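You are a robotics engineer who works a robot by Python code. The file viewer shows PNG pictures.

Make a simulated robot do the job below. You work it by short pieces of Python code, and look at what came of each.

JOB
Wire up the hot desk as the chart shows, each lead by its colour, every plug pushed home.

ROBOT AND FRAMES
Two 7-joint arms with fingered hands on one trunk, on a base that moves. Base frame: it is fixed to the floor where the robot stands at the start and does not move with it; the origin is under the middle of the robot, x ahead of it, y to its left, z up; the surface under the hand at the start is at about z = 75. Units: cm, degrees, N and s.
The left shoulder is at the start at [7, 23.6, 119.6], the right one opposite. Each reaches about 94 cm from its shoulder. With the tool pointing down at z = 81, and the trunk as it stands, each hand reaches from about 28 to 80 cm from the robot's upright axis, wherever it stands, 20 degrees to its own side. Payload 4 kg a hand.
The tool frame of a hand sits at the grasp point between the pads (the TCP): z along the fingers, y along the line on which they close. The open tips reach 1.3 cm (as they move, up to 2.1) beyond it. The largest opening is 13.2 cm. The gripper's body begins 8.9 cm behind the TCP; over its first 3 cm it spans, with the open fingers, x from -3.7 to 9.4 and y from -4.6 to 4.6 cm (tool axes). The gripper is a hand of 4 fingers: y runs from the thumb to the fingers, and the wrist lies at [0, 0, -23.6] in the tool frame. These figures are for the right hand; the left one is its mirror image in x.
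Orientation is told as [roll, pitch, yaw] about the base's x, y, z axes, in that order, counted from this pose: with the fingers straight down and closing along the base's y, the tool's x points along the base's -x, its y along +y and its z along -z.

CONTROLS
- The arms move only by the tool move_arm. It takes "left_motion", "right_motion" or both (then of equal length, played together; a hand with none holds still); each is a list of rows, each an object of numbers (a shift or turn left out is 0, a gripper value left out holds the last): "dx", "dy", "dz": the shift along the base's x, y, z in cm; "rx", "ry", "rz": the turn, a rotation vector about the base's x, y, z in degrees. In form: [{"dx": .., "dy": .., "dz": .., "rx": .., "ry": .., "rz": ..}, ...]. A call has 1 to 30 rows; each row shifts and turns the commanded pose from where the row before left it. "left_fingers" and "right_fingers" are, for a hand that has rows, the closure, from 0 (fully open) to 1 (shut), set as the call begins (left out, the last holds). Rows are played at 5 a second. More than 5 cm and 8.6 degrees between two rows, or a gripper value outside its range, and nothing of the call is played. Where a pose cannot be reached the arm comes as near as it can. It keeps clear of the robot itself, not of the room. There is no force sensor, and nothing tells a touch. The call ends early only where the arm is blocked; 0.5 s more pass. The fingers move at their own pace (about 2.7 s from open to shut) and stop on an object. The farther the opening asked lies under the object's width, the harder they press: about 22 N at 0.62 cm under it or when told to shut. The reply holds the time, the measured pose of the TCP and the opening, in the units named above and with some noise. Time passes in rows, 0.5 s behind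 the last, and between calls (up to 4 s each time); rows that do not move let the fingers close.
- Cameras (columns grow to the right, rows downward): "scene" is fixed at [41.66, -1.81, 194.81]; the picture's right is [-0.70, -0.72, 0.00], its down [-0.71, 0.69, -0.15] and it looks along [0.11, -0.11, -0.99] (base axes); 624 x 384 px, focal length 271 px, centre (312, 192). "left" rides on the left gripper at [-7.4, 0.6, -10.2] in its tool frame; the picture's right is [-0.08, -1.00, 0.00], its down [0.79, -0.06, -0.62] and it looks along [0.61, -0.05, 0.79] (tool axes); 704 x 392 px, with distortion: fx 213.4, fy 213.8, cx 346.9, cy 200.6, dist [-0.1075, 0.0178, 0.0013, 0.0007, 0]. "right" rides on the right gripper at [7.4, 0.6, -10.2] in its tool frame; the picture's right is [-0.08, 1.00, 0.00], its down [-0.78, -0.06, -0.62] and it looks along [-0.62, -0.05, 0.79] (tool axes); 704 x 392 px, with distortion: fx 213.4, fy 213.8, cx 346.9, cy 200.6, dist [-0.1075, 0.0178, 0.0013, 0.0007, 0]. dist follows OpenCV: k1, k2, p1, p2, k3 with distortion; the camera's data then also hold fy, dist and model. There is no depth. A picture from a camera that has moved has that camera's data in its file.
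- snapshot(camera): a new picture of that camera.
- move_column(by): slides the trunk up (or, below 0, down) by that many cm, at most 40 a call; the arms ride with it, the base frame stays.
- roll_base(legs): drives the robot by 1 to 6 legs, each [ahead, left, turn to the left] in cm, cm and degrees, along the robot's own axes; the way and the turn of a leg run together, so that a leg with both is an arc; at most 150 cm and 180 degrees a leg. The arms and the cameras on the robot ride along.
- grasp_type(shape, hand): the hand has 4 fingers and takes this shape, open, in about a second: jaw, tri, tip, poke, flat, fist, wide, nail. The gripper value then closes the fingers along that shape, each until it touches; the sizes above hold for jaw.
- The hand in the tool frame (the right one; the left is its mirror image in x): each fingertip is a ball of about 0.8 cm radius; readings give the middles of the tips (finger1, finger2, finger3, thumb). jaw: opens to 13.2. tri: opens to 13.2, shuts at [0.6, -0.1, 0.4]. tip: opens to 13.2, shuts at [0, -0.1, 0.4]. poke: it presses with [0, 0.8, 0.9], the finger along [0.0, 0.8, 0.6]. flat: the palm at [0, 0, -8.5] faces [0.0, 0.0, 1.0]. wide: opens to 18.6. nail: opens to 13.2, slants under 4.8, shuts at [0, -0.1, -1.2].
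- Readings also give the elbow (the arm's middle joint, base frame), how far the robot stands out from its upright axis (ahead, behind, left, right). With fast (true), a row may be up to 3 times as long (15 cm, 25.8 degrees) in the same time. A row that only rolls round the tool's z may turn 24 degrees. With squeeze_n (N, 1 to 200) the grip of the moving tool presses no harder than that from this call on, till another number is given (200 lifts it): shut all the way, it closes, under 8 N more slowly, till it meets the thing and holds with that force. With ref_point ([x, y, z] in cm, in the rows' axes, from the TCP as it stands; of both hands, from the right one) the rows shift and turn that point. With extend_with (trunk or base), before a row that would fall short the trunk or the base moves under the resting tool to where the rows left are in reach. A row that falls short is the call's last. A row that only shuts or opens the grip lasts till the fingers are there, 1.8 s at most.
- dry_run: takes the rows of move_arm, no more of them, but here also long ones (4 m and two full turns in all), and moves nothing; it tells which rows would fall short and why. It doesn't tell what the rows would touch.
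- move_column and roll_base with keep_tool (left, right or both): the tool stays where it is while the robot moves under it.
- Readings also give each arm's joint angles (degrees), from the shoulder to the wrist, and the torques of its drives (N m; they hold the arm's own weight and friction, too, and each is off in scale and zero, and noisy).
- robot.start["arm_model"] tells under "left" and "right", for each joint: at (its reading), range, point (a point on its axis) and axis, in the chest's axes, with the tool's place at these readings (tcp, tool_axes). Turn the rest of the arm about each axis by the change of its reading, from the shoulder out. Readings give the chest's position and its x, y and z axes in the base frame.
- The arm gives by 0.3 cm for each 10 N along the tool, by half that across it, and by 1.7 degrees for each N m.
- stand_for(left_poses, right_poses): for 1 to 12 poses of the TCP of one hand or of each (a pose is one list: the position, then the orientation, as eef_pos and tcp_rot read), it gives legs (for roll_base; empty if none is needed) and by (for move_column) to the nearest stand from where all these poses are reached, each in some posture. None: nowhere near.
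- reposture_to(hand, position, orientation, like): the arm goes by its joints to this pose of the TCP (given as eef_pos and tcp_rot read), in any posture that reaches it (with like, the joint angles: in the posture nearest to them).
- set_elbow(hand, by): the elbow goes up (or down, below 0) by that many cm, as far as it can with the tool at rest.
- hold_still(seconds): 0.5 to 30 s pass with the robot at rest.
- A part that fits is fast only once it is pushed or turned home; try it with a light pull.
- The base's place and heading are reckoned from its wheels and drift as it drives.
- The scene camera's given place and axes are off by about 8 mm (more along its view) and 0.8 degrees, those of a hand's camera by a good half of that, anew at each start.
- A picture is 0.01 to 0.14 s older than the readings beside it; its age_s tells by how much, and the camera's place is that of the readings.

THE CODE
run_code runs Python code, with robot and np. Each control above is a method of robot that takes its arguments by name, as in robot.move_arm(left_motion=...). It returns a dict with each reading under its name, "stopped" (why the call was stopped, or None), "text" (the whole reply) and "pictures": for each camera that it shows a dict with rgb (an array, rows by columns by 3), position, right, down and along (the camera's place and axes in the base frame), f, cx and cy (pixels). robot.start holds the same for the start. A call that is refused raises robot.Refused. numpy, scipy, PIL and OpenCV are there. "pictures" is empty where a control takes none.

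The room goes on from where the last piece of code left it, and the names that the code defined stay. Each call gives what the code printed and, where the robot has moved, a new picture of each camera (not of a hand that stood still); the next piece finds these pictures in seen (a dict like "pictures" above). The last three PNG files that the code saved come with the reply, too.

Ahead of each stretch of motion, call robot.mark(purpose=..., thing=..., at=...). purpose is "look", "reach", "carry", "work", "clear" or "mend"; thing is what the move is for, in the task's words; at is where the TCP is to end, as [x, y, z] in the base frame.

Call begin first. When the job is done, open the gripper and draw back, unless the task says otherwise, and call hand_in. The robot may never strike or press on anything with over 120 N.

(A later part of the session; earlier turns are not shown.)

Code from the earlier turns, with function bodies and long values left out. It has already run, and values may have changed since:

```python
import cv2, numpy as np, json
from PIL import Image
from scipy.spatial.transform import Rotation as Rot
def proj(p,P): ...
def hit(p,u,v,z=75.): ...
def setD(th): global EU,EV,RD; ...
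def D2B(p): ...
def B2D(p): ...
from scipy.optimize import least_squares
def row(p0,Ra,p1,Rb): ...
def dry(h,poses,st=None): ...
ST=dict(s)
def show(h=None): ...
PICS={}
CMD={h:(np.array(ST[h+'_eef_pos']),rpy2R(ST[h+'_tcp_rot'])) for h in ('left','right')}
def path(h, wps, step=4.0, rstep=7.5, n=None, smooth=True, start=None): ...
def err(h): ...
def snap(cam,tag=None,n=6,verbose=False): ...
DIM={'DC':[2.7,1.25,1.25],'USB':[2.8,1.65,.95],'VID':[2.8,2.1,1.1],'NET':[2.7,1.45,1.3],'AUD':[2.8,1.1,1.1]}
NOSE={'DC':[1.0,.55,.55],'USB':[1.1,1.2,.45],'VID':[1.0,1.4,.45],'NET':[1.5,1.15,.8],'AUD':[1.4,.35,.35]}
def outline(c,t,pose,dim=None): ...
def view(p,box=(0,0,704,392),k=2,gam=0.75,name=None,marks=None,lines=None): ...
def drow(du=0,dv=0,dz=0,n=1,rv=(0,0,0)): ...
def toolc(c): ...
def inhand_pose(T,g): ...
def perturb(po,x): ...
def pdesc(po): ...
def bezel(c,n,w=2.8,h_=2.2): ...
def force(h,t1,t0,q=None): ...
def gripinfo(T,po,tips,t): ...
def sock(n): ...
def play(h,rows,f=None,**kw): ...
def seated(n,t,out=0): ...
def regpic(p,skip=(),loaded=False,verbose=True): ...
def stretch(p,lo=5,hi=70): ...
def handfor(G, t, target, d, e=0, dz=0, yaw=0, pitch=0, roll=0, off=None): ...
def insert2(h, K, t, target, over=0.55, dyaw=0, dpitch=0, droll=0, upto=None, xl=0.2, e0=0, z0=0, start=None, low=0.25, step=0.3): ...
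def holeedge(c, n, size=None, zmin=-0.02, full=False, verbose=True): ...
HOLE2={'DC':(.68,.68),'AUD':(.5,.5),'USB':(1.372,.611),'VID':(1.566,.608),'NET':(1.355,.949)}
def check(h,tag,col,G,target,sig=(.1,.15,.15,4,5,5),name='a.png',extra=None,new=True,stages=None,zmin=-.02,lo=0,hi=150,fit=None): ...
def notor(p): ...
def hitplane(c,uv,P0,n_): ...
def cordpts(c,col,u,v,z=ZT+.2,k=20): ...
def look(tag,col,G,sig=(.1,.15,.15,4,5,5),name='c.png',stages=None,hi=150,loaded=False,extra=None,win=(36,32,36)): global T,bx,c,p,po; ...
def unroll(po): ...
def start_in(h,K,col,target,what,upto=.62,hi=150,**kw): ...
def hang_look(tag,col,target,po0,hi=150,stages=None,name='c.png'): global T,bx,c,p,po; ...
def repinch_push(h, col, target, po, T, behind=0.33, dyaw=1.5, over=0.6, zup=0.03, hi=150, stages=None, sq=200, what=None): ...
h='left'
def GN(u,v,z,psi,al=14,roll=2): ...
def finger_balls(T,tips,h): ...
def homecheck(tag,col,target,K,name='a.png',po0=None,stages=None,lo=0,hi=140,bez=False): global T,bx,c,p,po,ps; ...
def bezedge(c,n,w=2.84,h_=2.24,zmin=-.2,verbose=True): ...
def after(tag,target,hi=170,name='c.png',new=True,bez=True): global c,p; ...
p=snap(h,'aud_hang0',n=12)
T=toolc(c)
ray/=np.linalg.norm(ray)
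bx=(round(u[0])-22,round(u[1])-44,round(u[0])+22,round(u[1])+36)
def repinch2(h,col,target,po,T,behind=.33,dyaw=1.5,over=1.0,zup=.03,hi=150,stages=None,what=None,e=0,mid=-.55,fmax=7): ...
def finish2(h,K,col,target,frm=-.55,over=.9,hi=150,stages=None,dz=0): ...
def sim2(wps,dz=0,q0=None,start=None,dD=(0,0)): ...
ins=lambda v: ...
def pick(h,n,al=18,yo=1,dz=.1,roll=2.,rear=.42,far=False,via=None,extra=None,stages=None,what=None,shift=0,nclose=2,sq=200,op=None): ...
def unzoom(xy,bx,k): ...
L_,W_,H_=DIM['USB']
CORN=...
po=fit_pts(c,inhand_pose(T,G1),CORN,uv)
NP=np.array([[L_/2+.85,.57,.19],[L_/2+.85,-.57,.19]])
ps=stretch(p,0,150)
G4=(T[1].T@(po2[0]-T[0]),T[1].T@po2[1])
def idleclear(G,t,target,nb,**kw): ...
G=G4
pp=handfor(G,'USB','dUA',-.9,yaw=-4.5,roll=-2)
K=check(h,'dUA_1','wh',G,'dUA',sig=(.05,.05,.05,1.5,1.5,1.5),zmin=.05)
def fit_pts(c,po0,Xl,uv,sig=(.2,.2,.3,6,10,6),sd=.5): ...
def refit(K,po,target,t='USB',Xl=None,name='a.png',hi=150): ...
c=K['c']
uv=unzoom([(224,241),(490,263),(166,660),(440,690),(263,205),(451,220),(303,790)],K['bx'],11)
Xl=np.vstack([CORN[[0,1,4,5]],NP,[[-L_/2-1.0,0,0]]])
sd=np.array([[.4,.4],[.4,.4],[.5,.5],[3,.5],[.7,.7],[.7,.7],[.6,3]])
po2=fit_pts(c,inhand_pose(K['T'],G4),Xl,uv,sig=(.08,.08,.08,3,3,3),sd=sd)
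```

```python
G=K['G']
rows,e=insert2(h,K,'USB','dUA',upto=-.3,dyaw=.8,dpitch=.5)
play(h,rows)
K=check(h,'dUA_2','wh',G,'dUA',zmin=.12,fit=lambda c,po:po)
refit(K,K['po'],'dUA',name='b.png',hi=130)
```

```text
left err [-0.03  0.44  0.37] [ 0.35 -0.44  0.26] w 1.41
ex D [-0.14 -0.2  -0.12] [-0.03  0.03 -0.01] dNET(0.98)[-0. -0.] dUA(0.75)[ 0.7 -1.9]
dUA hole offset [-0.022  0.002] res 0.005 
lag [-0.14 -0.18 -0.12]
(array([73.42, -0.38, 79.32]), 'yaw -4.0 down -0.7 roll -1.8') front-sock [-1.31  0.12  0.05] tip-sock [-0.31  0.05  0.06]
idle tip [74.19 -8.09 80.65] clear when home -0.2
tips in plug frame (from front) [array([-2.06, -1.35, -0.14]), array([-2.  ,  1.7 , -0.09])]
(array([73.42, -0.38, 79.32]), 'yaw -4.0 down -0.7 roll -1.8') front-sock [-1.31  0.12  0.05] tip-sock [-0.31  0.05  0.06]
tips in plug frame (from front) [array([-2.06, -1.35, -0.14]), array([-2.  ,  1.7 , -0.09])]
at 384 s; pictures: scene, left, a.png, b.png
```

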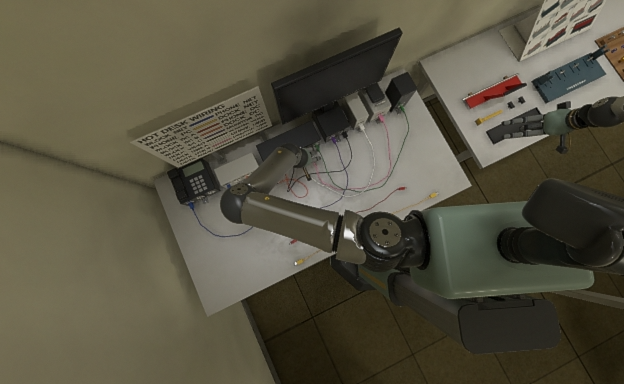

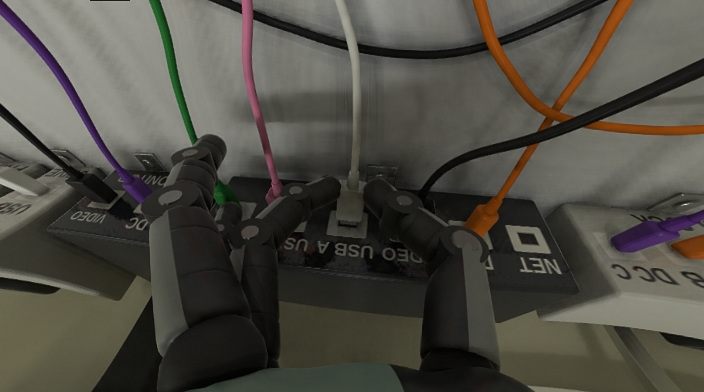

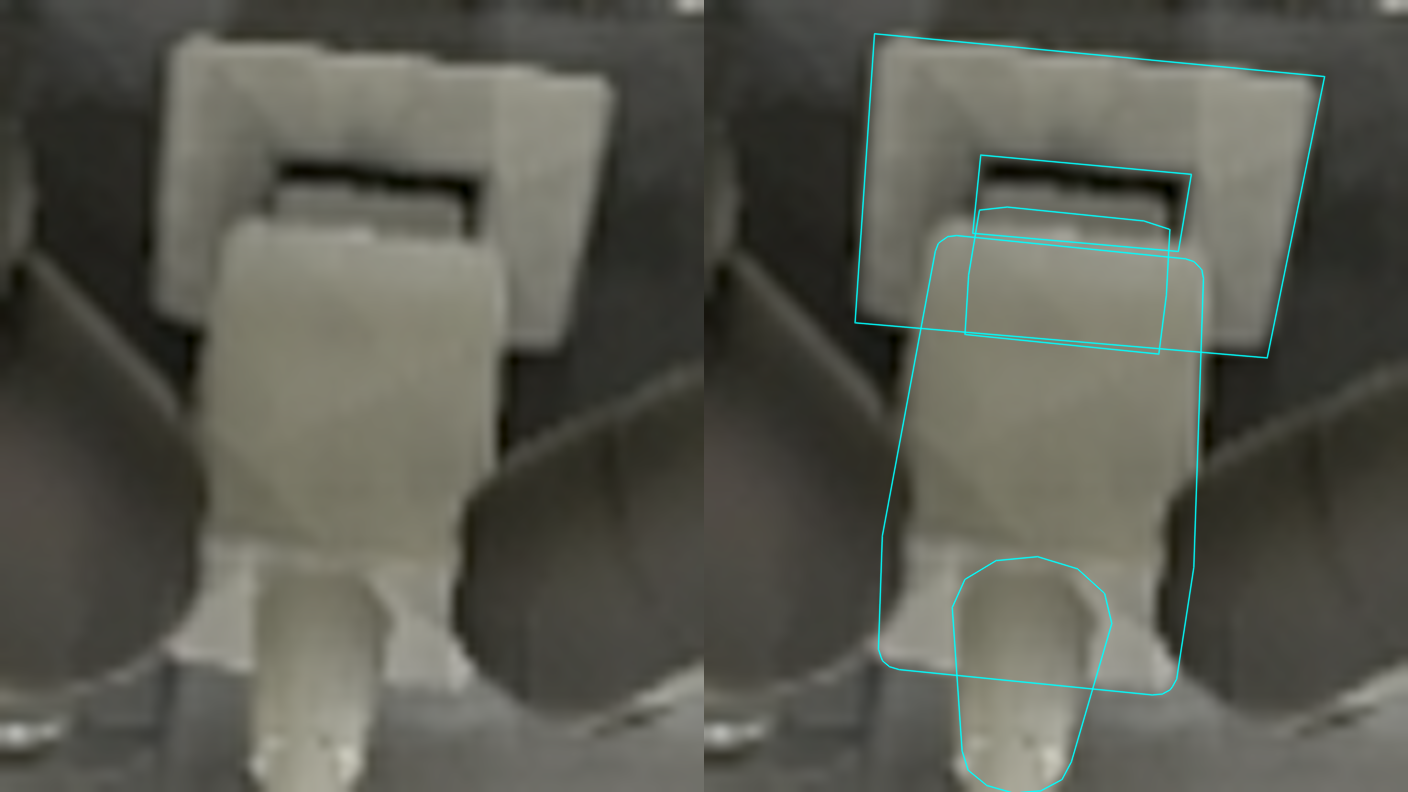

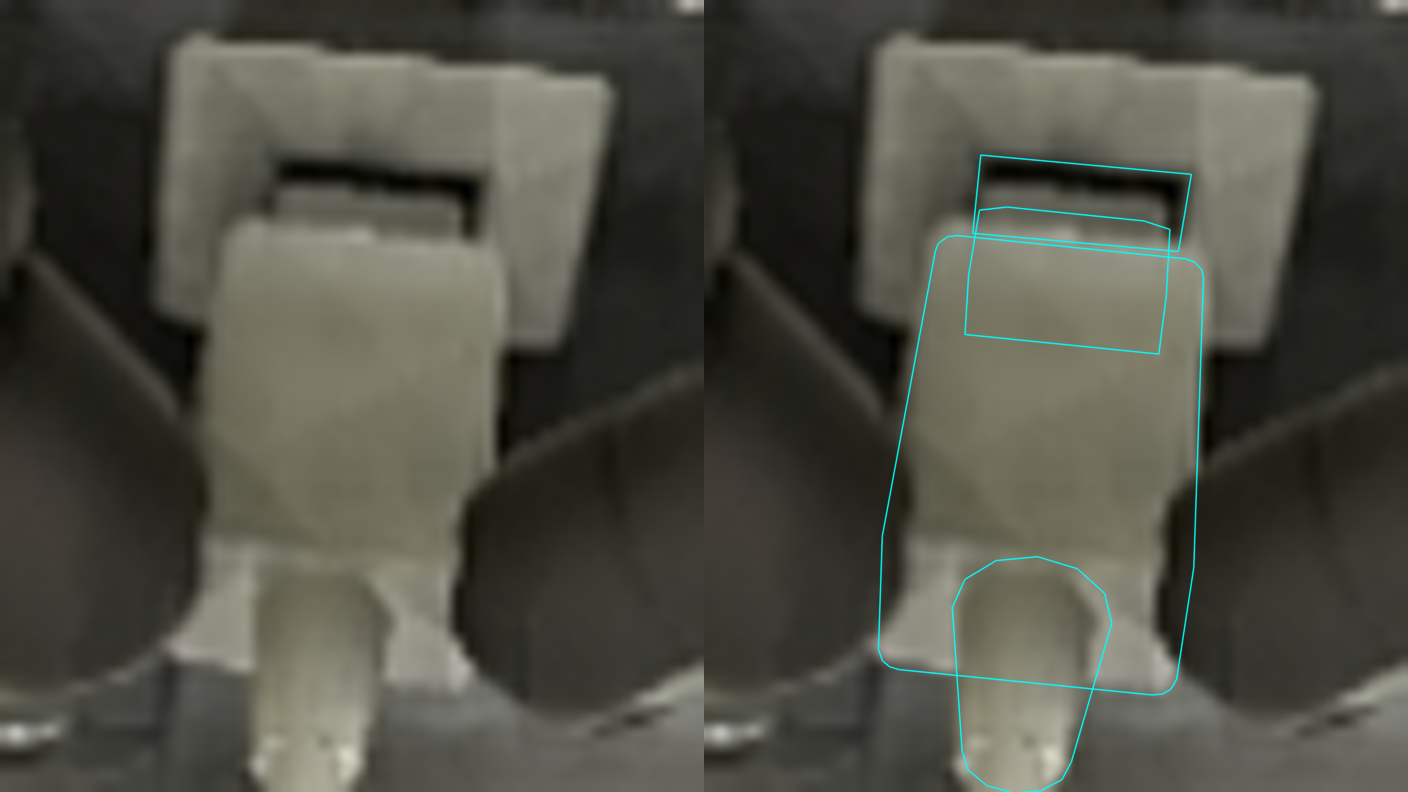

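```python
uv=unzoom([(235,223),(501,246),(172,655),(466,687),(277,184),(463,199),(306,760)],K['bx'],11)
sd=np.array([[.4,.4],[.4,.4],[.5,.5],[.6,.5],[.5,.5],[.5,.5],[.6,5]])
po2=fit_pts(K['c'],K['po'],Xl,uv,sig=(.05,.08,.05,3,4,3),sd=sd);refit(K,po2,'dUA',Xl=Xl)
```

```text
pts res [[-0.2, -0.1], [0.6, -0.4], [-0.6, -0.1], [0.5, 0.2], [-0.5, 0.3], [0.0, 0.0], [-0.1, -0.0]]
(array([73.43, -0.36, 79.38]), 'yaw -4.2 down -3.4 roll -2.1') front-sock [-1.3   0.13  0.17] tip-sock [-0.3   0.06  0.23]
tips in plug frame (from front) [array([-2.07, -1.37, -0.17]), array([-2.02,  1.68, -0.11])]
at 384 s; pictures: a.png
```

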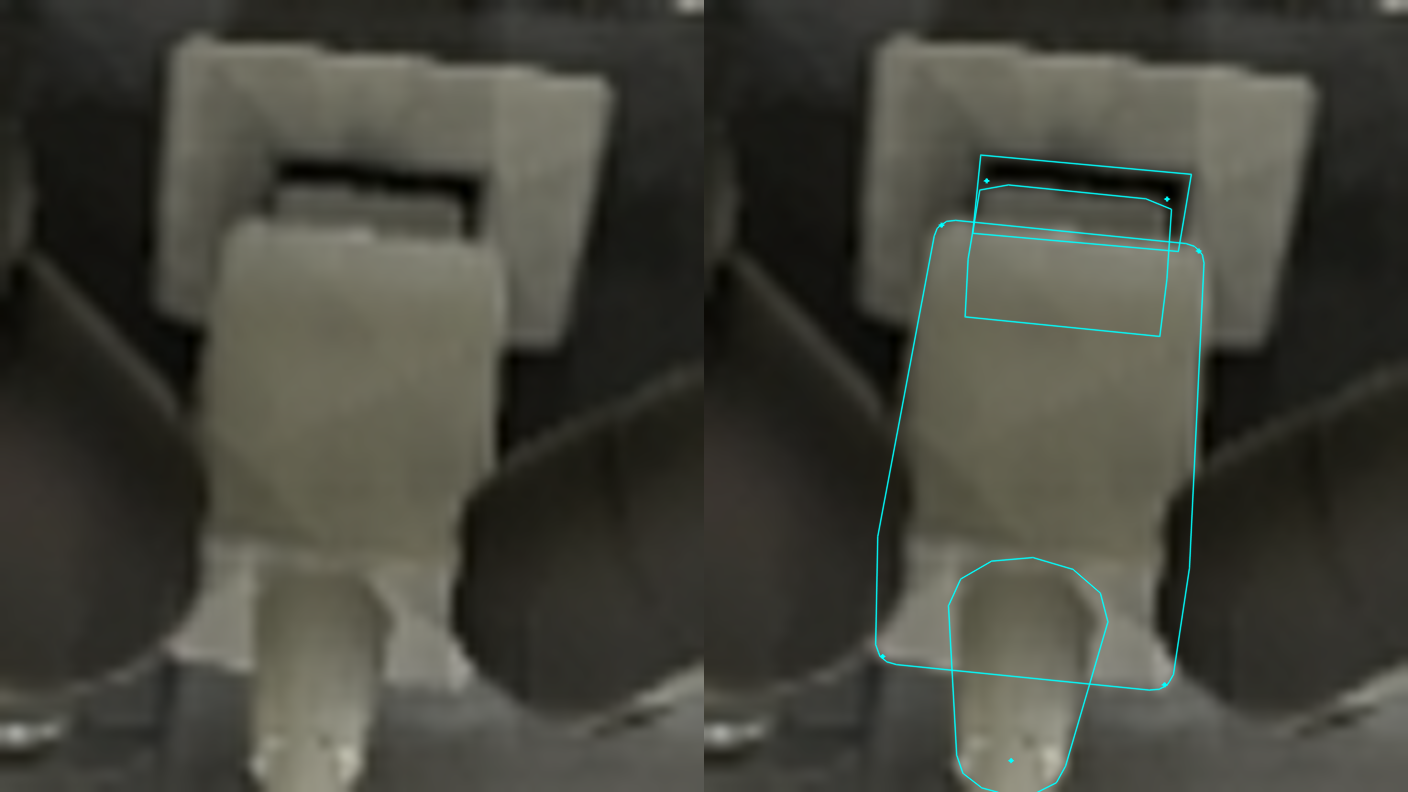

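```python
G=K['G']
rows,e=insert2(h,K,'USB','dUA',upto=-.15,dpitch=1.5,z0=-.03)
play(h,rows)
K=check(h,'dUA_3','wh',G,'dUA',zmin=.15,fit=lambda c,po:po)
```

```text
left err [-0.13  0.42  0.3 ] [ 0.28 -0.23  0.51] w 1.38
ex D [-0.14 -0.07 -0.06] [-0.02  0.03  0.02] dNET(0.98)[ 0. -0.] dUA(0.67)[ 0.3 -1.8]
dUA hole offset [0.021 0.027] res 0.006 
lag [-0.15 -0.09 -0.1 ]
(array([73.58, -0.33, 79.21]), 'yaw -4.1 down -1.8 roll -2.4') front-sock [-1.15  0.17 -0.04] tip-sock [-0.15  0.1  -0.01]
idle tip [74.5  -8.15 80.5 ] clear when home -0.36
tips in plug frame (from front) [array([-2.07, -1.37, -0.17]), array([-2.02,  1.68, -0.11])]
at 385 s; pictures: scene, a.png
```

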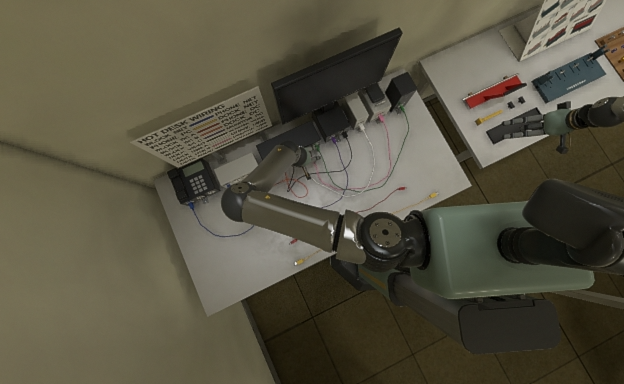

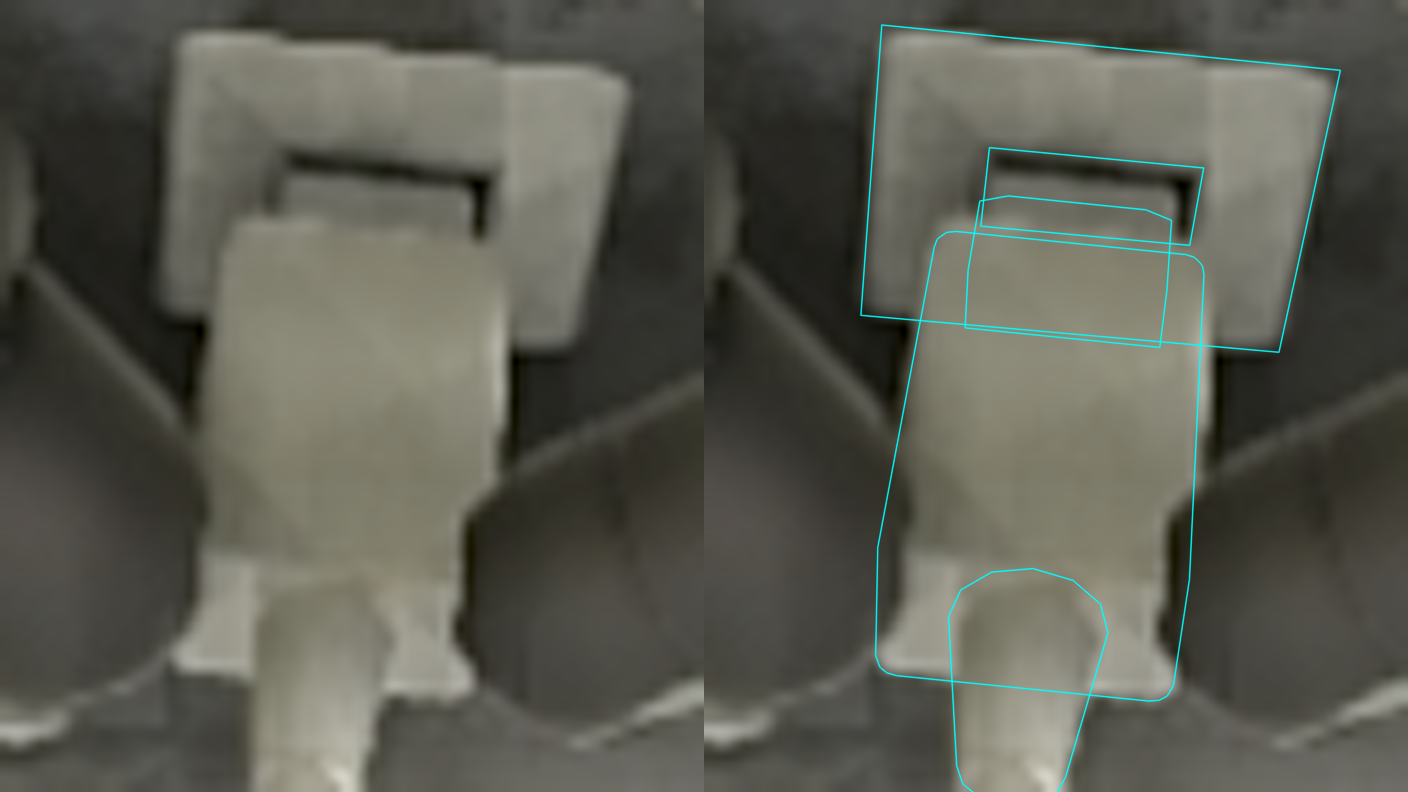

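```python
po=K['po'];T=K['T'];tips=K['p']['tips'];gpt=T[0]+T[1]@((tips[1]+tips[3])/2)
Rr=Rot.from_rotvec(po[1][:,1]*-4.8,degrees=True).as_matrix();po3=(gpt+Rr@(po[0]-gpt),Rr@po[1])
refit(K,po3,'dUA',name='b.png')
rows,e=insert2(h,K,'USB','dUA',upto=.5,dyaw=-.8,e0=.02,low=-.05,xl=0)
for r_ in rows:print(B2D([r_['dx'],r_['dy'],r_['dz']]).round(2))
t0=ST[h+'_joint torques'];K['t0']=t0;K['c0']=CMD[h]
robot.mark(purpose='work',thing='white plug into DOCK USB A',at=(e[0]+D2B((.5,0,0))).tolist())
# drop to the axis first, then feed in
r0_=dict(rows[0]);d_=B2D([r0_['dx'],r0_['dy'],r0_['dz']]);sh=D2B((d_[0],0,0));r0_.update(dx=r0_['dx']-sh[0],dy=r0_['dy']-sh[1])
play(h,[r0_]+drow(du=d_[0])+rows[1:]);F=force(h,ST[h+'_joint torques'],t0)[0];print('entry force',F,ST[h+'_fingertips'])
p=snap(h,'dUA_in',n=10);c=regpic(p,['dUA'],True);T=toolc(c);print('lag',B2D(T[0]-p['tcp']+K['off']).round(2))
u=proj(c,D2B(sock('dUA')-[1.8,0,0]));bx=(round(u[0])-32,round(u[1])-32,round(u[0])+32,round(u[1])+38);ps=stretch(p,0,150)
Image.fromarray(np.hstack([view(ps,bx,11,gam=.8),view(ps,bx,11,gam=.8,lines=outline(c,'USB',seated('dUA','USB',.5))+[bezel(c,'dUA')])])).save('a.png')
```

```text
(array([73.56, -0.32, 79.27]), 'yaw -3.9 down -6.6 roll -2.4') front-sock [-1.18  0.18  0.13] tip-sock [-0.18  0.11  0.24]
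tips in plug frame (from front) [array([-2.07, -1.37, -0.17]), array([-2.02,  1.68, -0.12])]
[ 0.12 -0.04 -0.24]
[ 0.28 -0.01  0.02]
[ 0.26 -0.08  0.14]
left err [-0.72  0.58  0.3 ] [0.31 0.16 0.11] w 1.39
entry force [ 7.5 -0.3 -4.4] [[-2.29, 7.85, 0.4], [0.05, 1.22, 0.52], [2.43, 7.78, 0.29], [-0.05, -1.61, 0.15]]
ex D [-0.64 -0.08 -0.09] [-0. -0. -0.] dNET(0.98)[-0.  0.]
lag [-0.49  0.01  0.  ]
at 386 s; pictures: scene, b.png, a.png
```

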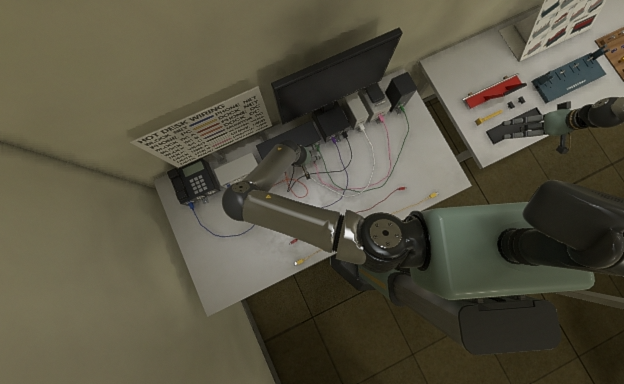

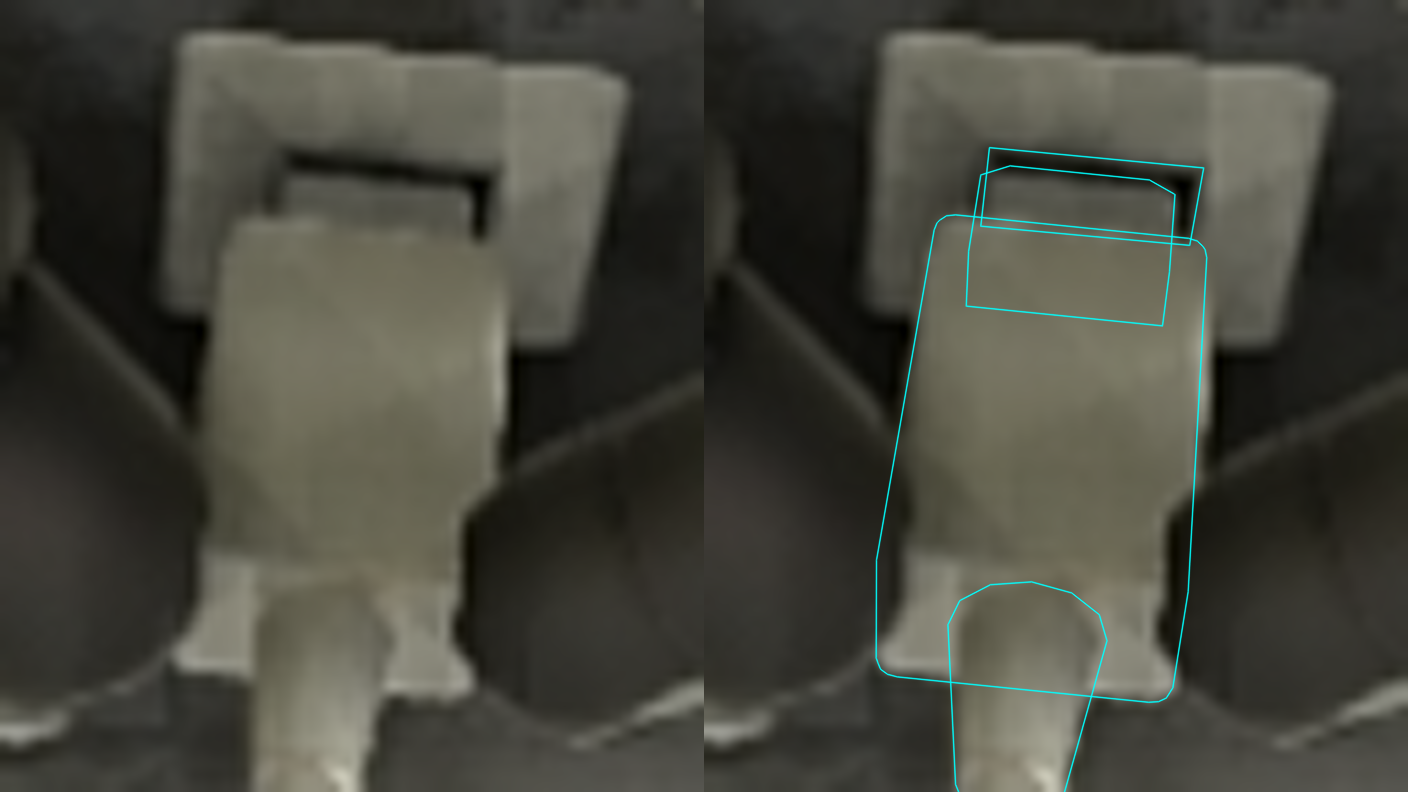

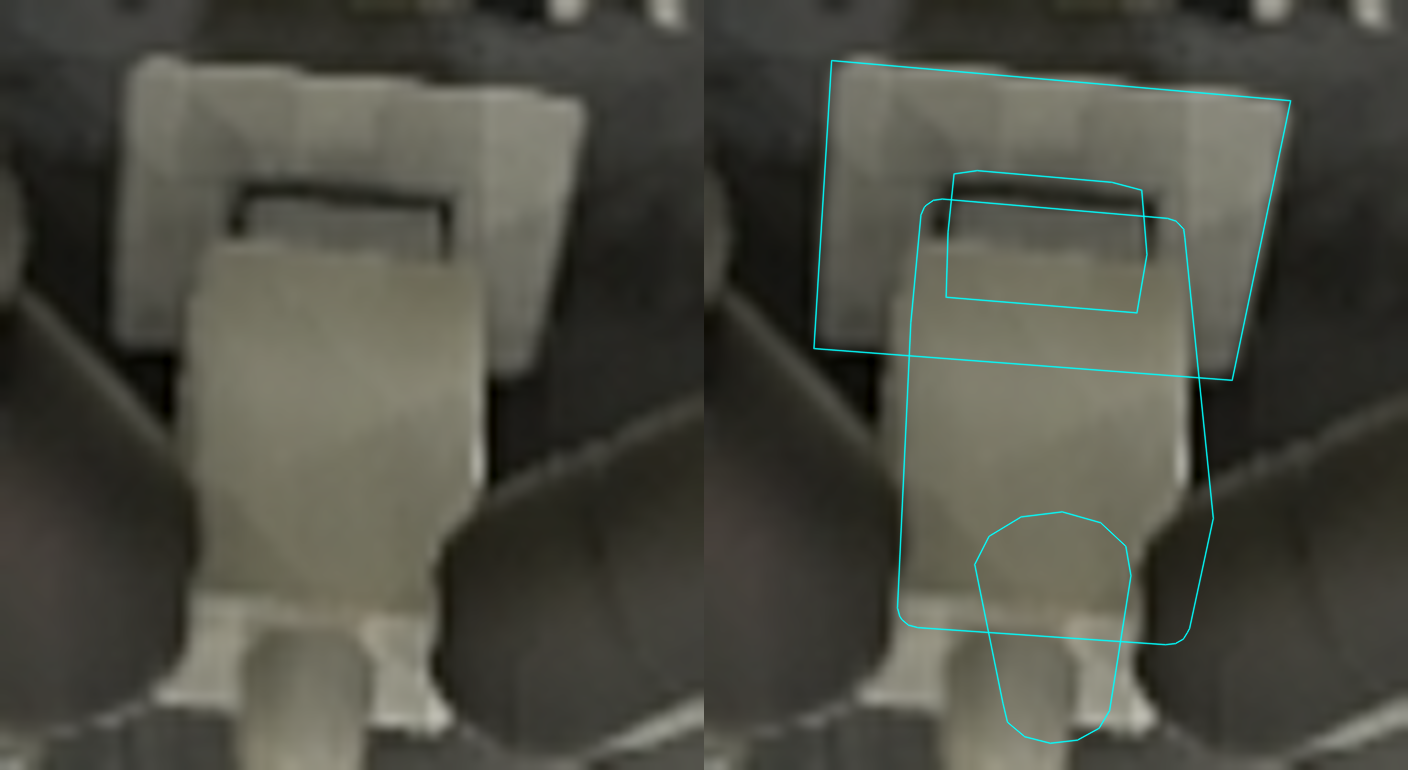

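```python
print(DIM['VID'],sock('dVID'))
print([B2D(T[0]+T[1]@p['tips'][i]).round(2) for i in range(4)])
ls=outline(c,'VID',seated('dVID','VID'))+outline(c,'USB',seated('dUB','USB'))+outline(c,'AUD',seated('dAUD','AUD'))
bx2=(195,150,505,275)
Image.fromarray(np.vstack([view(stretch(p,0,130),bx2,5,gam=.6),view(stretch(p,0,130),bx2,5,gam=.6,lines=ls)])).save('a.png')
def onx(uv,x):
    r_=ray(c,*uv);o=c['position'];n_=T[1][:,0];s_=((T[0]+n_*x-o)@n_)/(r_@n_);X=o+r_*s_;return (T[1].T@(X-T[0])).round(2),B2D(X).round(2)
for uv in[(378,191),(405,200),(464,239),(293,190),(250,232)]:print(uv,onx(uv,0),onx(uv,-.9))
```

```text
[2.6744450025209816, 2.028846602996662, 1.1664363378652332] [76.06838964  3.81127808 79.28869753]
[array([69.92, -8.01, 79.4 ]), array([72.92, -1.66, 79.  ]), array([74.53, -8.31, 80.39]), array([73.05,  1.19, 79.03])]
(378, 191) (array([-0.  , -1.67,  0.56]), array([73.18,  1.2 , 78.64])) (array([-0.9 , -1.36, -0.73]), array([72.04,  1.13, 79.76]))
(405, 200) (array([-0.  , -3.2 , -0.19]), array([73.2,  2.8, 79.2])) (array([-0.9 , -2.7 , -1.39]), array([72.06,  2.53, 80.25]))
(464, 239) (array([-0.  , -5.62, -3.13]), array([72.93,  5.57, 81.8 ])) (array([-0.9 , -4.83, -3.97]), array([71.82,  4.96, 82.54]))
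(293, 190) (array([0.  , 3.4 , 0.15]), array([72.58, -3.77, 79.59])) (array([-0.9 ,  3.1 , -1.09]), array([71.51, -3.24, 80.59]))
(250, 232) (array([ 0.  ,  4.75, -3.32]), array([71.83, -4.66, 83.12])) (array([-0.9 ,  4.28, -4.13]), array([70.85, -4.02, 83.7 ]))
at 386 s; pictures: a.png
```

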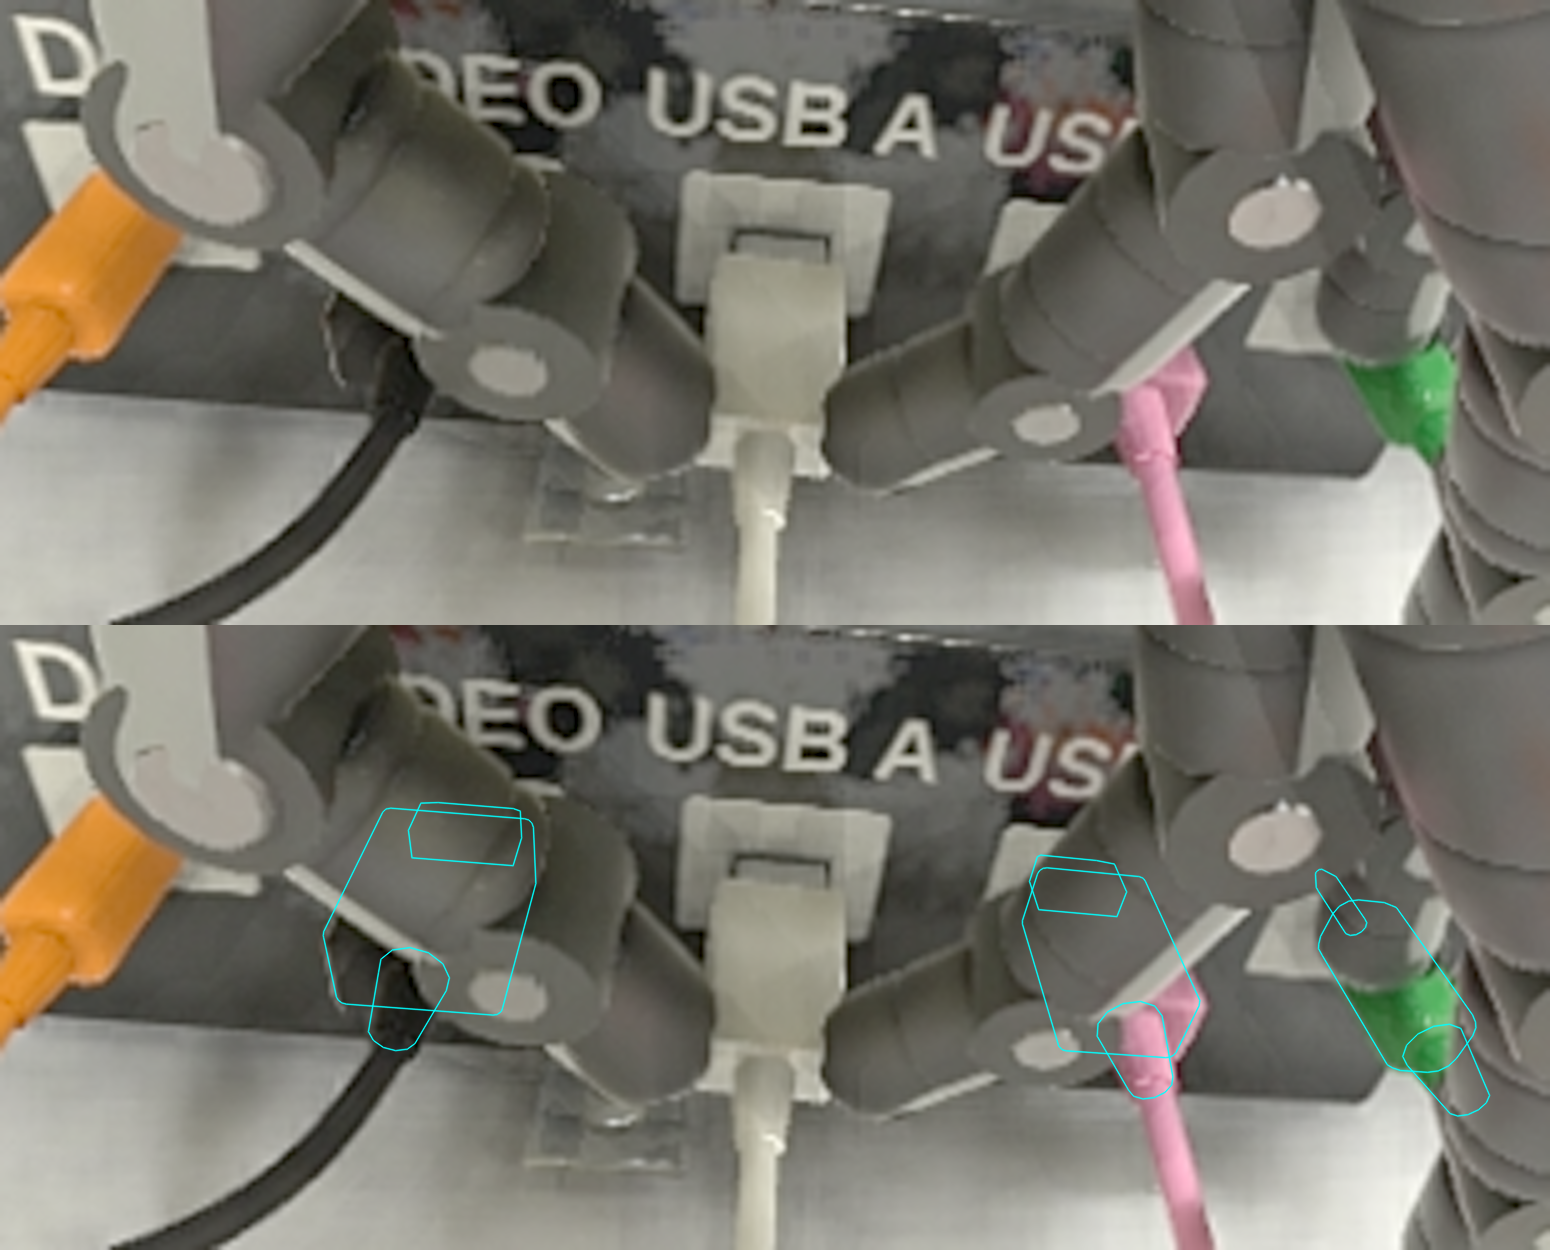

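```python
uv=unzoom([(215,243),(478,264),(160,694),(446,722),(247,201),(439,213),(297,800),(193,598),(432,619)],bx,11)
Xl2=np.vstack([Xl,CORN[[2,3]]]);sd=np.array([[.5,.4],[.5,.4],[.5,.5],[.6,.5],[.5,.5],[.5,.5],[.6,50],[50,.5],[50,.5]])
o=holeedge(c,'dUA',zmin=.18)
K2=dict(c=c,T=T,p=p,bx=bx);po4=fit_pts(c,inhand_pose(T,K['G']),Xl2,uv,sig=(.08,.08,.08,3,5,3),sd=sd);refit(K2,po4,'dUA',Xl=Xl2)
print(B2D(T[0]).round(2),(RD.T@T[1]).round(2))
```

```text
dUA hole offset [-0.017  0.048] res 0.01 
pts res [[0.3, -0.5], [0.5, -0.7], [-0.3, -0.8], [0.1, -0.4], [-0.7, 1.0], [0.1, 0.6], [0.0, -2.3], [2.4, 0.9], [-2.9, 0.4]]
(array([73.73, -0.47, 79.19]), 'yaw -3.5 down -7.2 roll -2.1') front-sock [-1.    0.04  0.07] tip-sock [-0.01 -0.02  0.19]
tips in plug frame (from front) [array([-2.08, -1.23, -0.14]), array([-2.12,  1.62, -0.  ])]
[72.91 -0.38 79.36] [[ 0.98 -0.1   0.18]
 [-0.08 -0.99 -0.13]
 [ 0.19  0.11 -0.98]]
at 386 s; pictures: a.png
```

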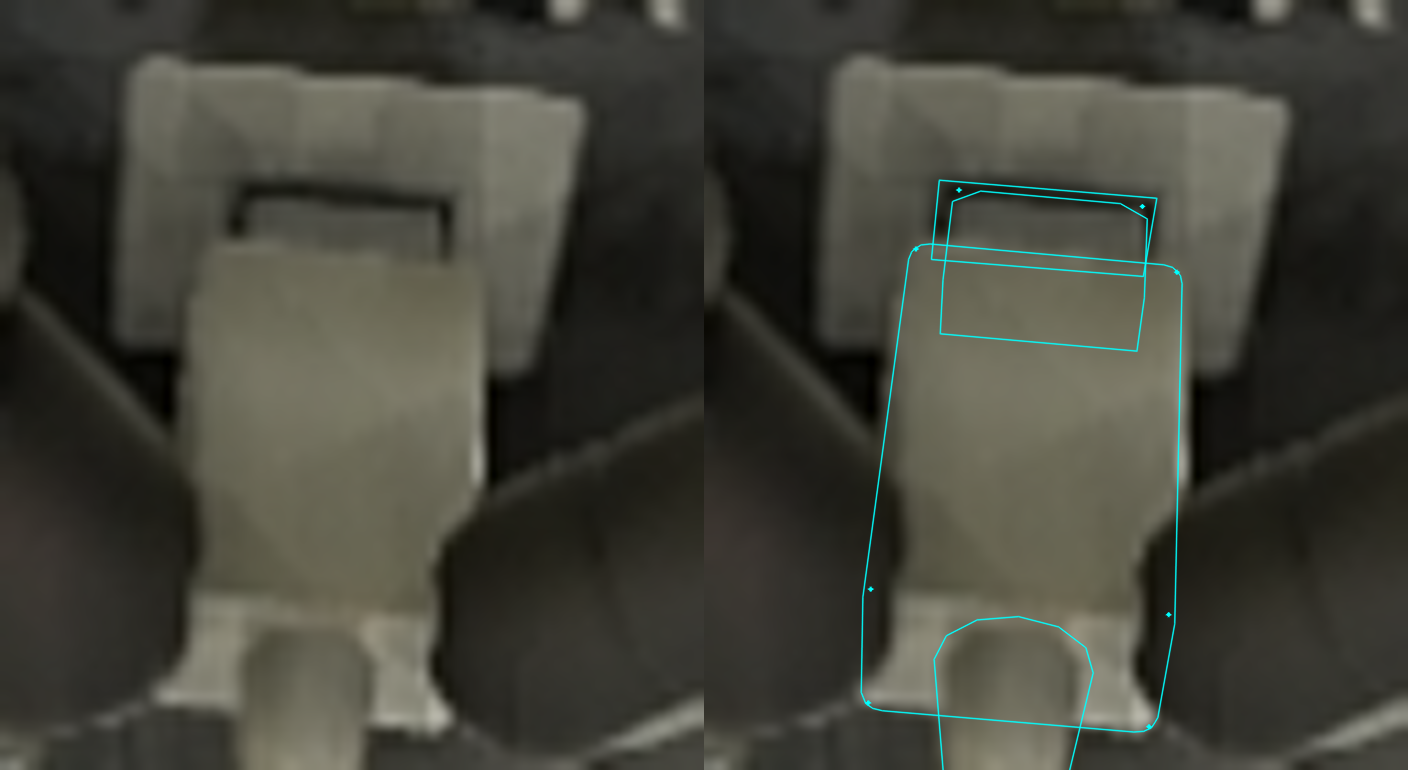

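```python
q=PICS['s_aud'];q=dict(q);q['position']=q['position']+D2B((.8,-2.3,0))
for z in(86,90,95,100):print(z,B2D(hit(q,278,122,z)).round(1),B2D(hit(q,389,66,z)).round(1))
for z in(115,120,125):print(z,B2D(hit(q,273,85,z)).round(1),B2D(hit(q,399,29,z)).round(1))
pr=snap('right',n=4)
Image.fromarray(view(pr,(400,60,704,392),3,gam=.6)).save('b.png')
r1=ray(pr,555,221);o1=pr['position'];r2=ray(q,389,66);o2=q['position']
s_=np.linalg.lstsq(np.c_[r1,-r2],o2-o1,rcond=None)[0];print(B2D(o1+r1*s_[0]).round(1),B2D(o2+r2*s_[1]).round(1))
```

```text
86 [89.3  1.4 86. ] [ 91.4 -53.3  86. ]
90 [87.6  1.6 90. ] [ 89.6 -51.   90. ]
95 [85.3  2.  95. ] [ 87.2 -48.1  95. ]
100 [ 83.1   2.3 100. ] [ 84.9 -45.2 100. ]
115 [ 88.4  -0.4 115. ] [ 88.2 -46.  115. ]
120 [ 85.4   0.2 120. ] [ 85.2 -42.5 120. ]
125 [ 82.4   0.8 125. ] [ 82.3 -39.1 125. ]
[ 83.1 -43.4  95.4] [ 85.7 -46.3  98.2]
at 386 s; pictures: b.png
```

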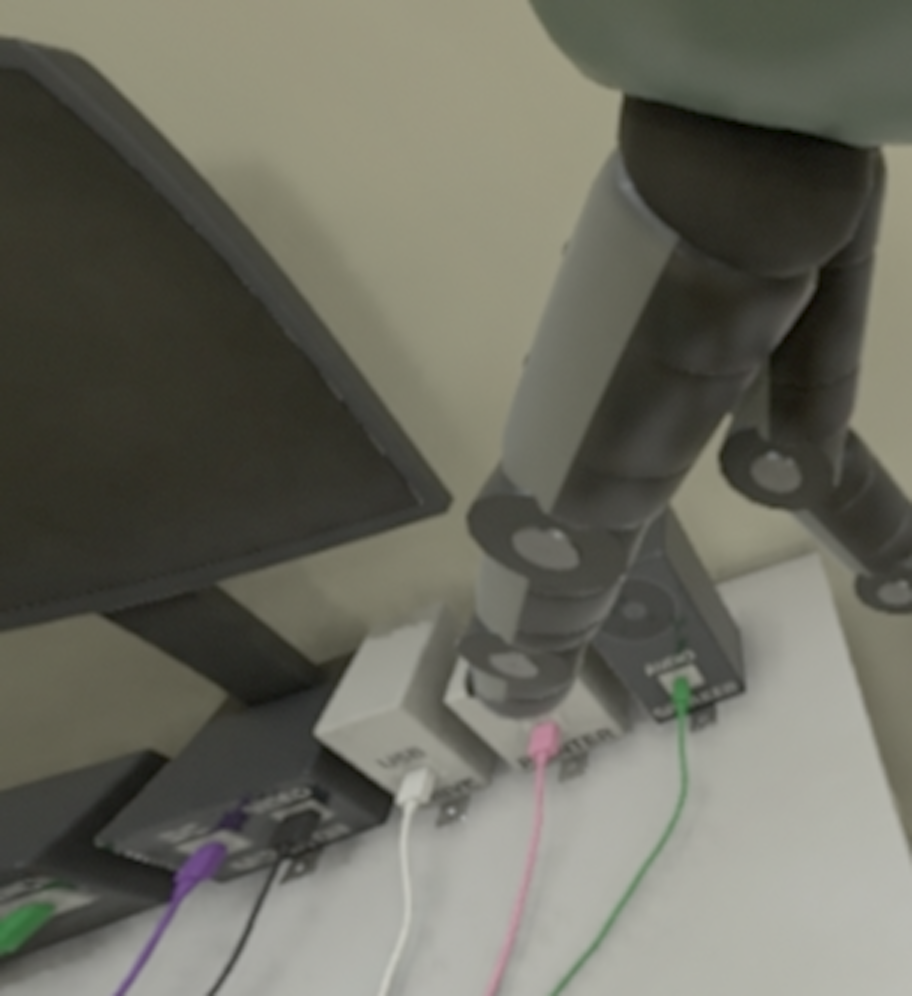

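```python
G=K2['G'];p0,Rc=CMD[h];off=K['off']
piv=D2B(sock('dUA')+[.05,0,.08]);act=T[0].copy()
a=(act+off+D2B((-.25,0,0)),Rc)
Rr=Rot.from_rotvec(D2B((2,10,-.8)),degrees=True)
P=[(p0,Rc),a]
for f_ in(.5,1):
    M=Rot.from_rotvec(Rr.as_rotvec()*f_).as_matrix();P.append((piv+M@(act-piv)+off+D2B((-.25,0,-.08*f_)),M@Rc))
print(dry(h,P[1:],ST)['text'][:30])
robot.mark(purpose='mend',thing='white plug into DOCK USB A',at=P[-1][0].tolist())
play(h,[row(*x,*y) for x,y in zip(P[:-1],P[1:])]);print(ST[h+'_fingertips'])
K=check(h,'dUA_4','wh',G,'dUA',zmin=.15,fit=lambda c,po:po)
print([B2D(K['T'][0]+K['T'][1]@K['p']['tips'][i]).round(2) for i in range(4)])
```

```text
every row is in reach
left fin
left err [-0.09  0.63  0.4 ] [-0.01 -0.36  0.37] w 1.39
[[-2.29, 7.85, 0.4], [0.05, 1.22, 0.52], [2.32, 7.82, 0.39], [-0.05, -1.61, 0.15]]
ex D [-0.   -0.07 -0.04] [-0.01  0.   -0.01] dNET(0.98)[-0. -0.] dUA(0.70)[-1.8 -3.3]
dUA hole offset [0.036 0.135] res 0.006 
lag [-0.   -0.11 -0.18]
(array([73.64, -0.46, 79.45]), 'yaw -4.1 down 2.5 roll -1.1') front-sock [-1.09  0.04  0.1 ] tip-sock [-0.1  -0.04  0.06]
idle tip [74.41 -8.38 80.19] clear when home -0.21
tips in plug frame (from front) [array([-2.08, -1.23, -0.14]), array([-2.12,  1.62, -0.  ])]
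[array([69.82, -7.97, 80.1 ]), array([72.79, -1.64, 79.37]), array([74.41, -8.38, 80.19]), array([72.95,  1.21, 79.45])]
at 387 s; pictures: scene, left, a.png
```

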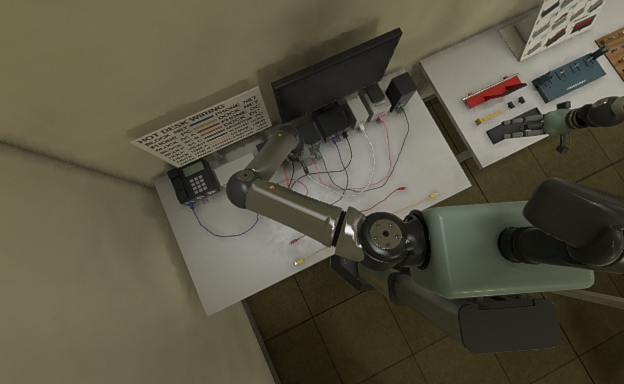

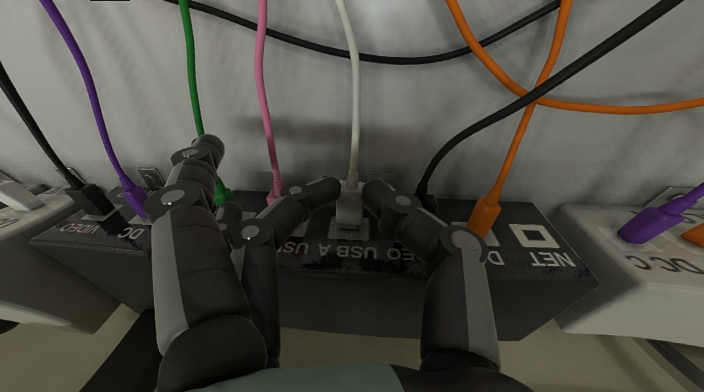

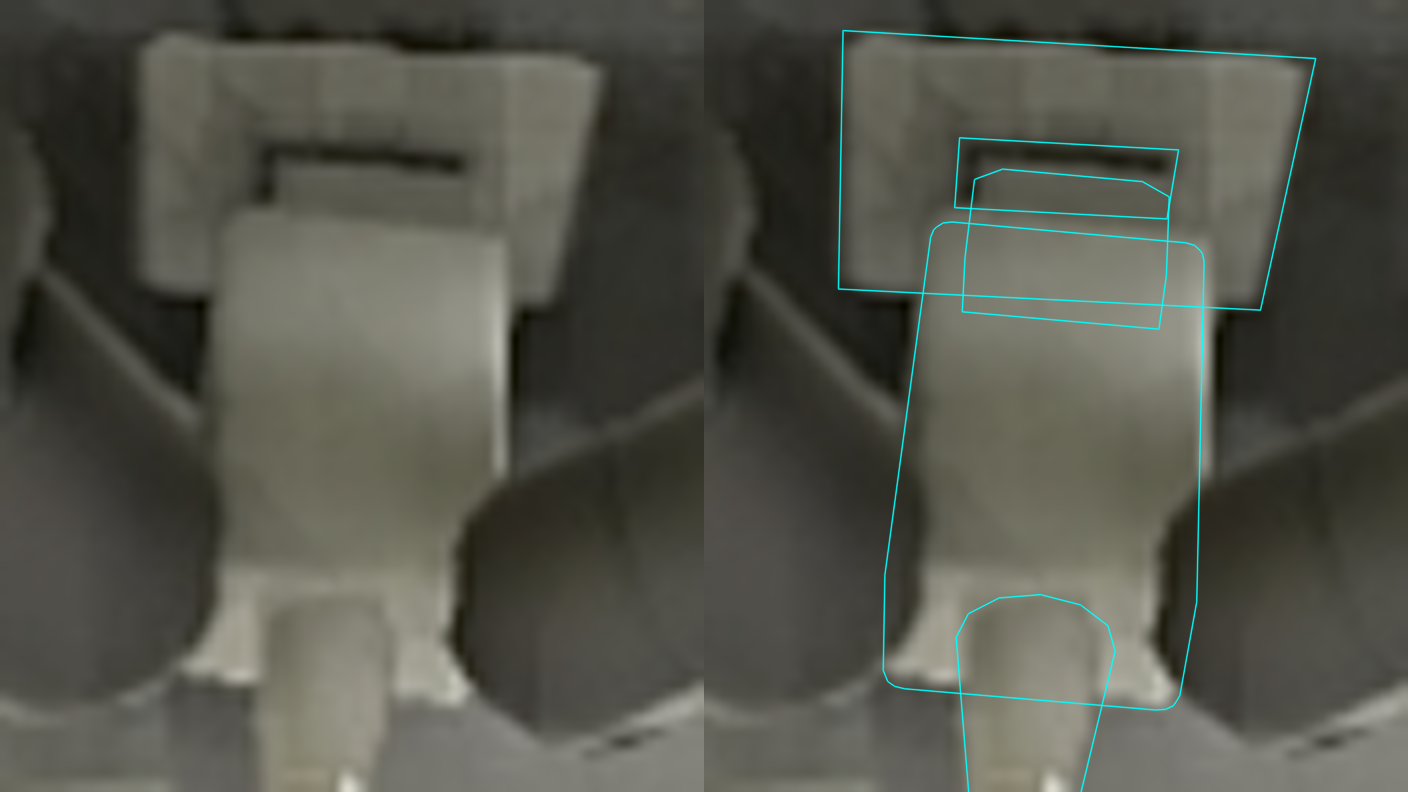

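```python
t0=ST[h+'_joint torques'];e0_=err(h)[0];K['off']=CMD[h][0]-K['T'][0]-np.array([0,0,.135])
robot.mark(purpose='work',thing='white plug into DOCK USB A',at=(CMD[h][0]+D2B((.75,0,0))).tolist())
play(h,drow(du=.15,dv=.06,dz=-.04)+drow(du=.3,dz=-.02)+drow(du=.3));print('entry force',force(h,ST[h+'_joint torques'],t0)[0],ST[h+'_fingertips'])
p=snap(h,'dUA_in2',n=10);c=regpic(p,['dUA'],True);T=toolc(c);print('lag',B2D(T[0]-p['tcp']+K['off']).round(2))
g=inhand_pose(T,K['G']);print('if no slip: front',(B2D(g[0]+g[1][:,0]*DIM['USB'][0]/2)-sock('dUA')).round(2),[B2D(T[0]+T[1]@p['tips'][i]).round(2) for i in range(4)])
u=proj(c,D2B(sock('dUA')-[1.8,0,0]));bx=(round(u[0])-32,round(u[1])-32,round(u[0])+32,round(u[1])+38);ps=stretch(p,0,150)
Image.fromarray(np.hstack([view(ps,bx,11,gam=.8),view(ps,bx,11,gam=.8,lines=outline(c,'USB',g)+[bezel(c,'dUA')])])).save('a.png')
```

```text
left err [-0.55  0.65  0.3 ] [-0.07  0.05  0.16] w 1.39
entry force [ 6.2  0.5 -3. ] [[-2.29, 7.85, 0.4], [0.05, 1.22, 0.52], [2.27, 7.68, 0.39], [-0.05, -1.61, 0.15]]
ex D [-0.56  0.04 -0.12] [0.   0.01 0.01] dNET(0.98)[ 0. -0.]
lag [-0.55  0.15 -0.08]
if no slip: front [-0.9   0.24  0.09] [array([69.98, -7.74, 80.11]), array([72.97, -1.42, 79.36]), array([74.54, -8.03, 80.17]), array([73.16,  1.42, 79.45])]
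at 388 s; pictures: scene, a.png
```

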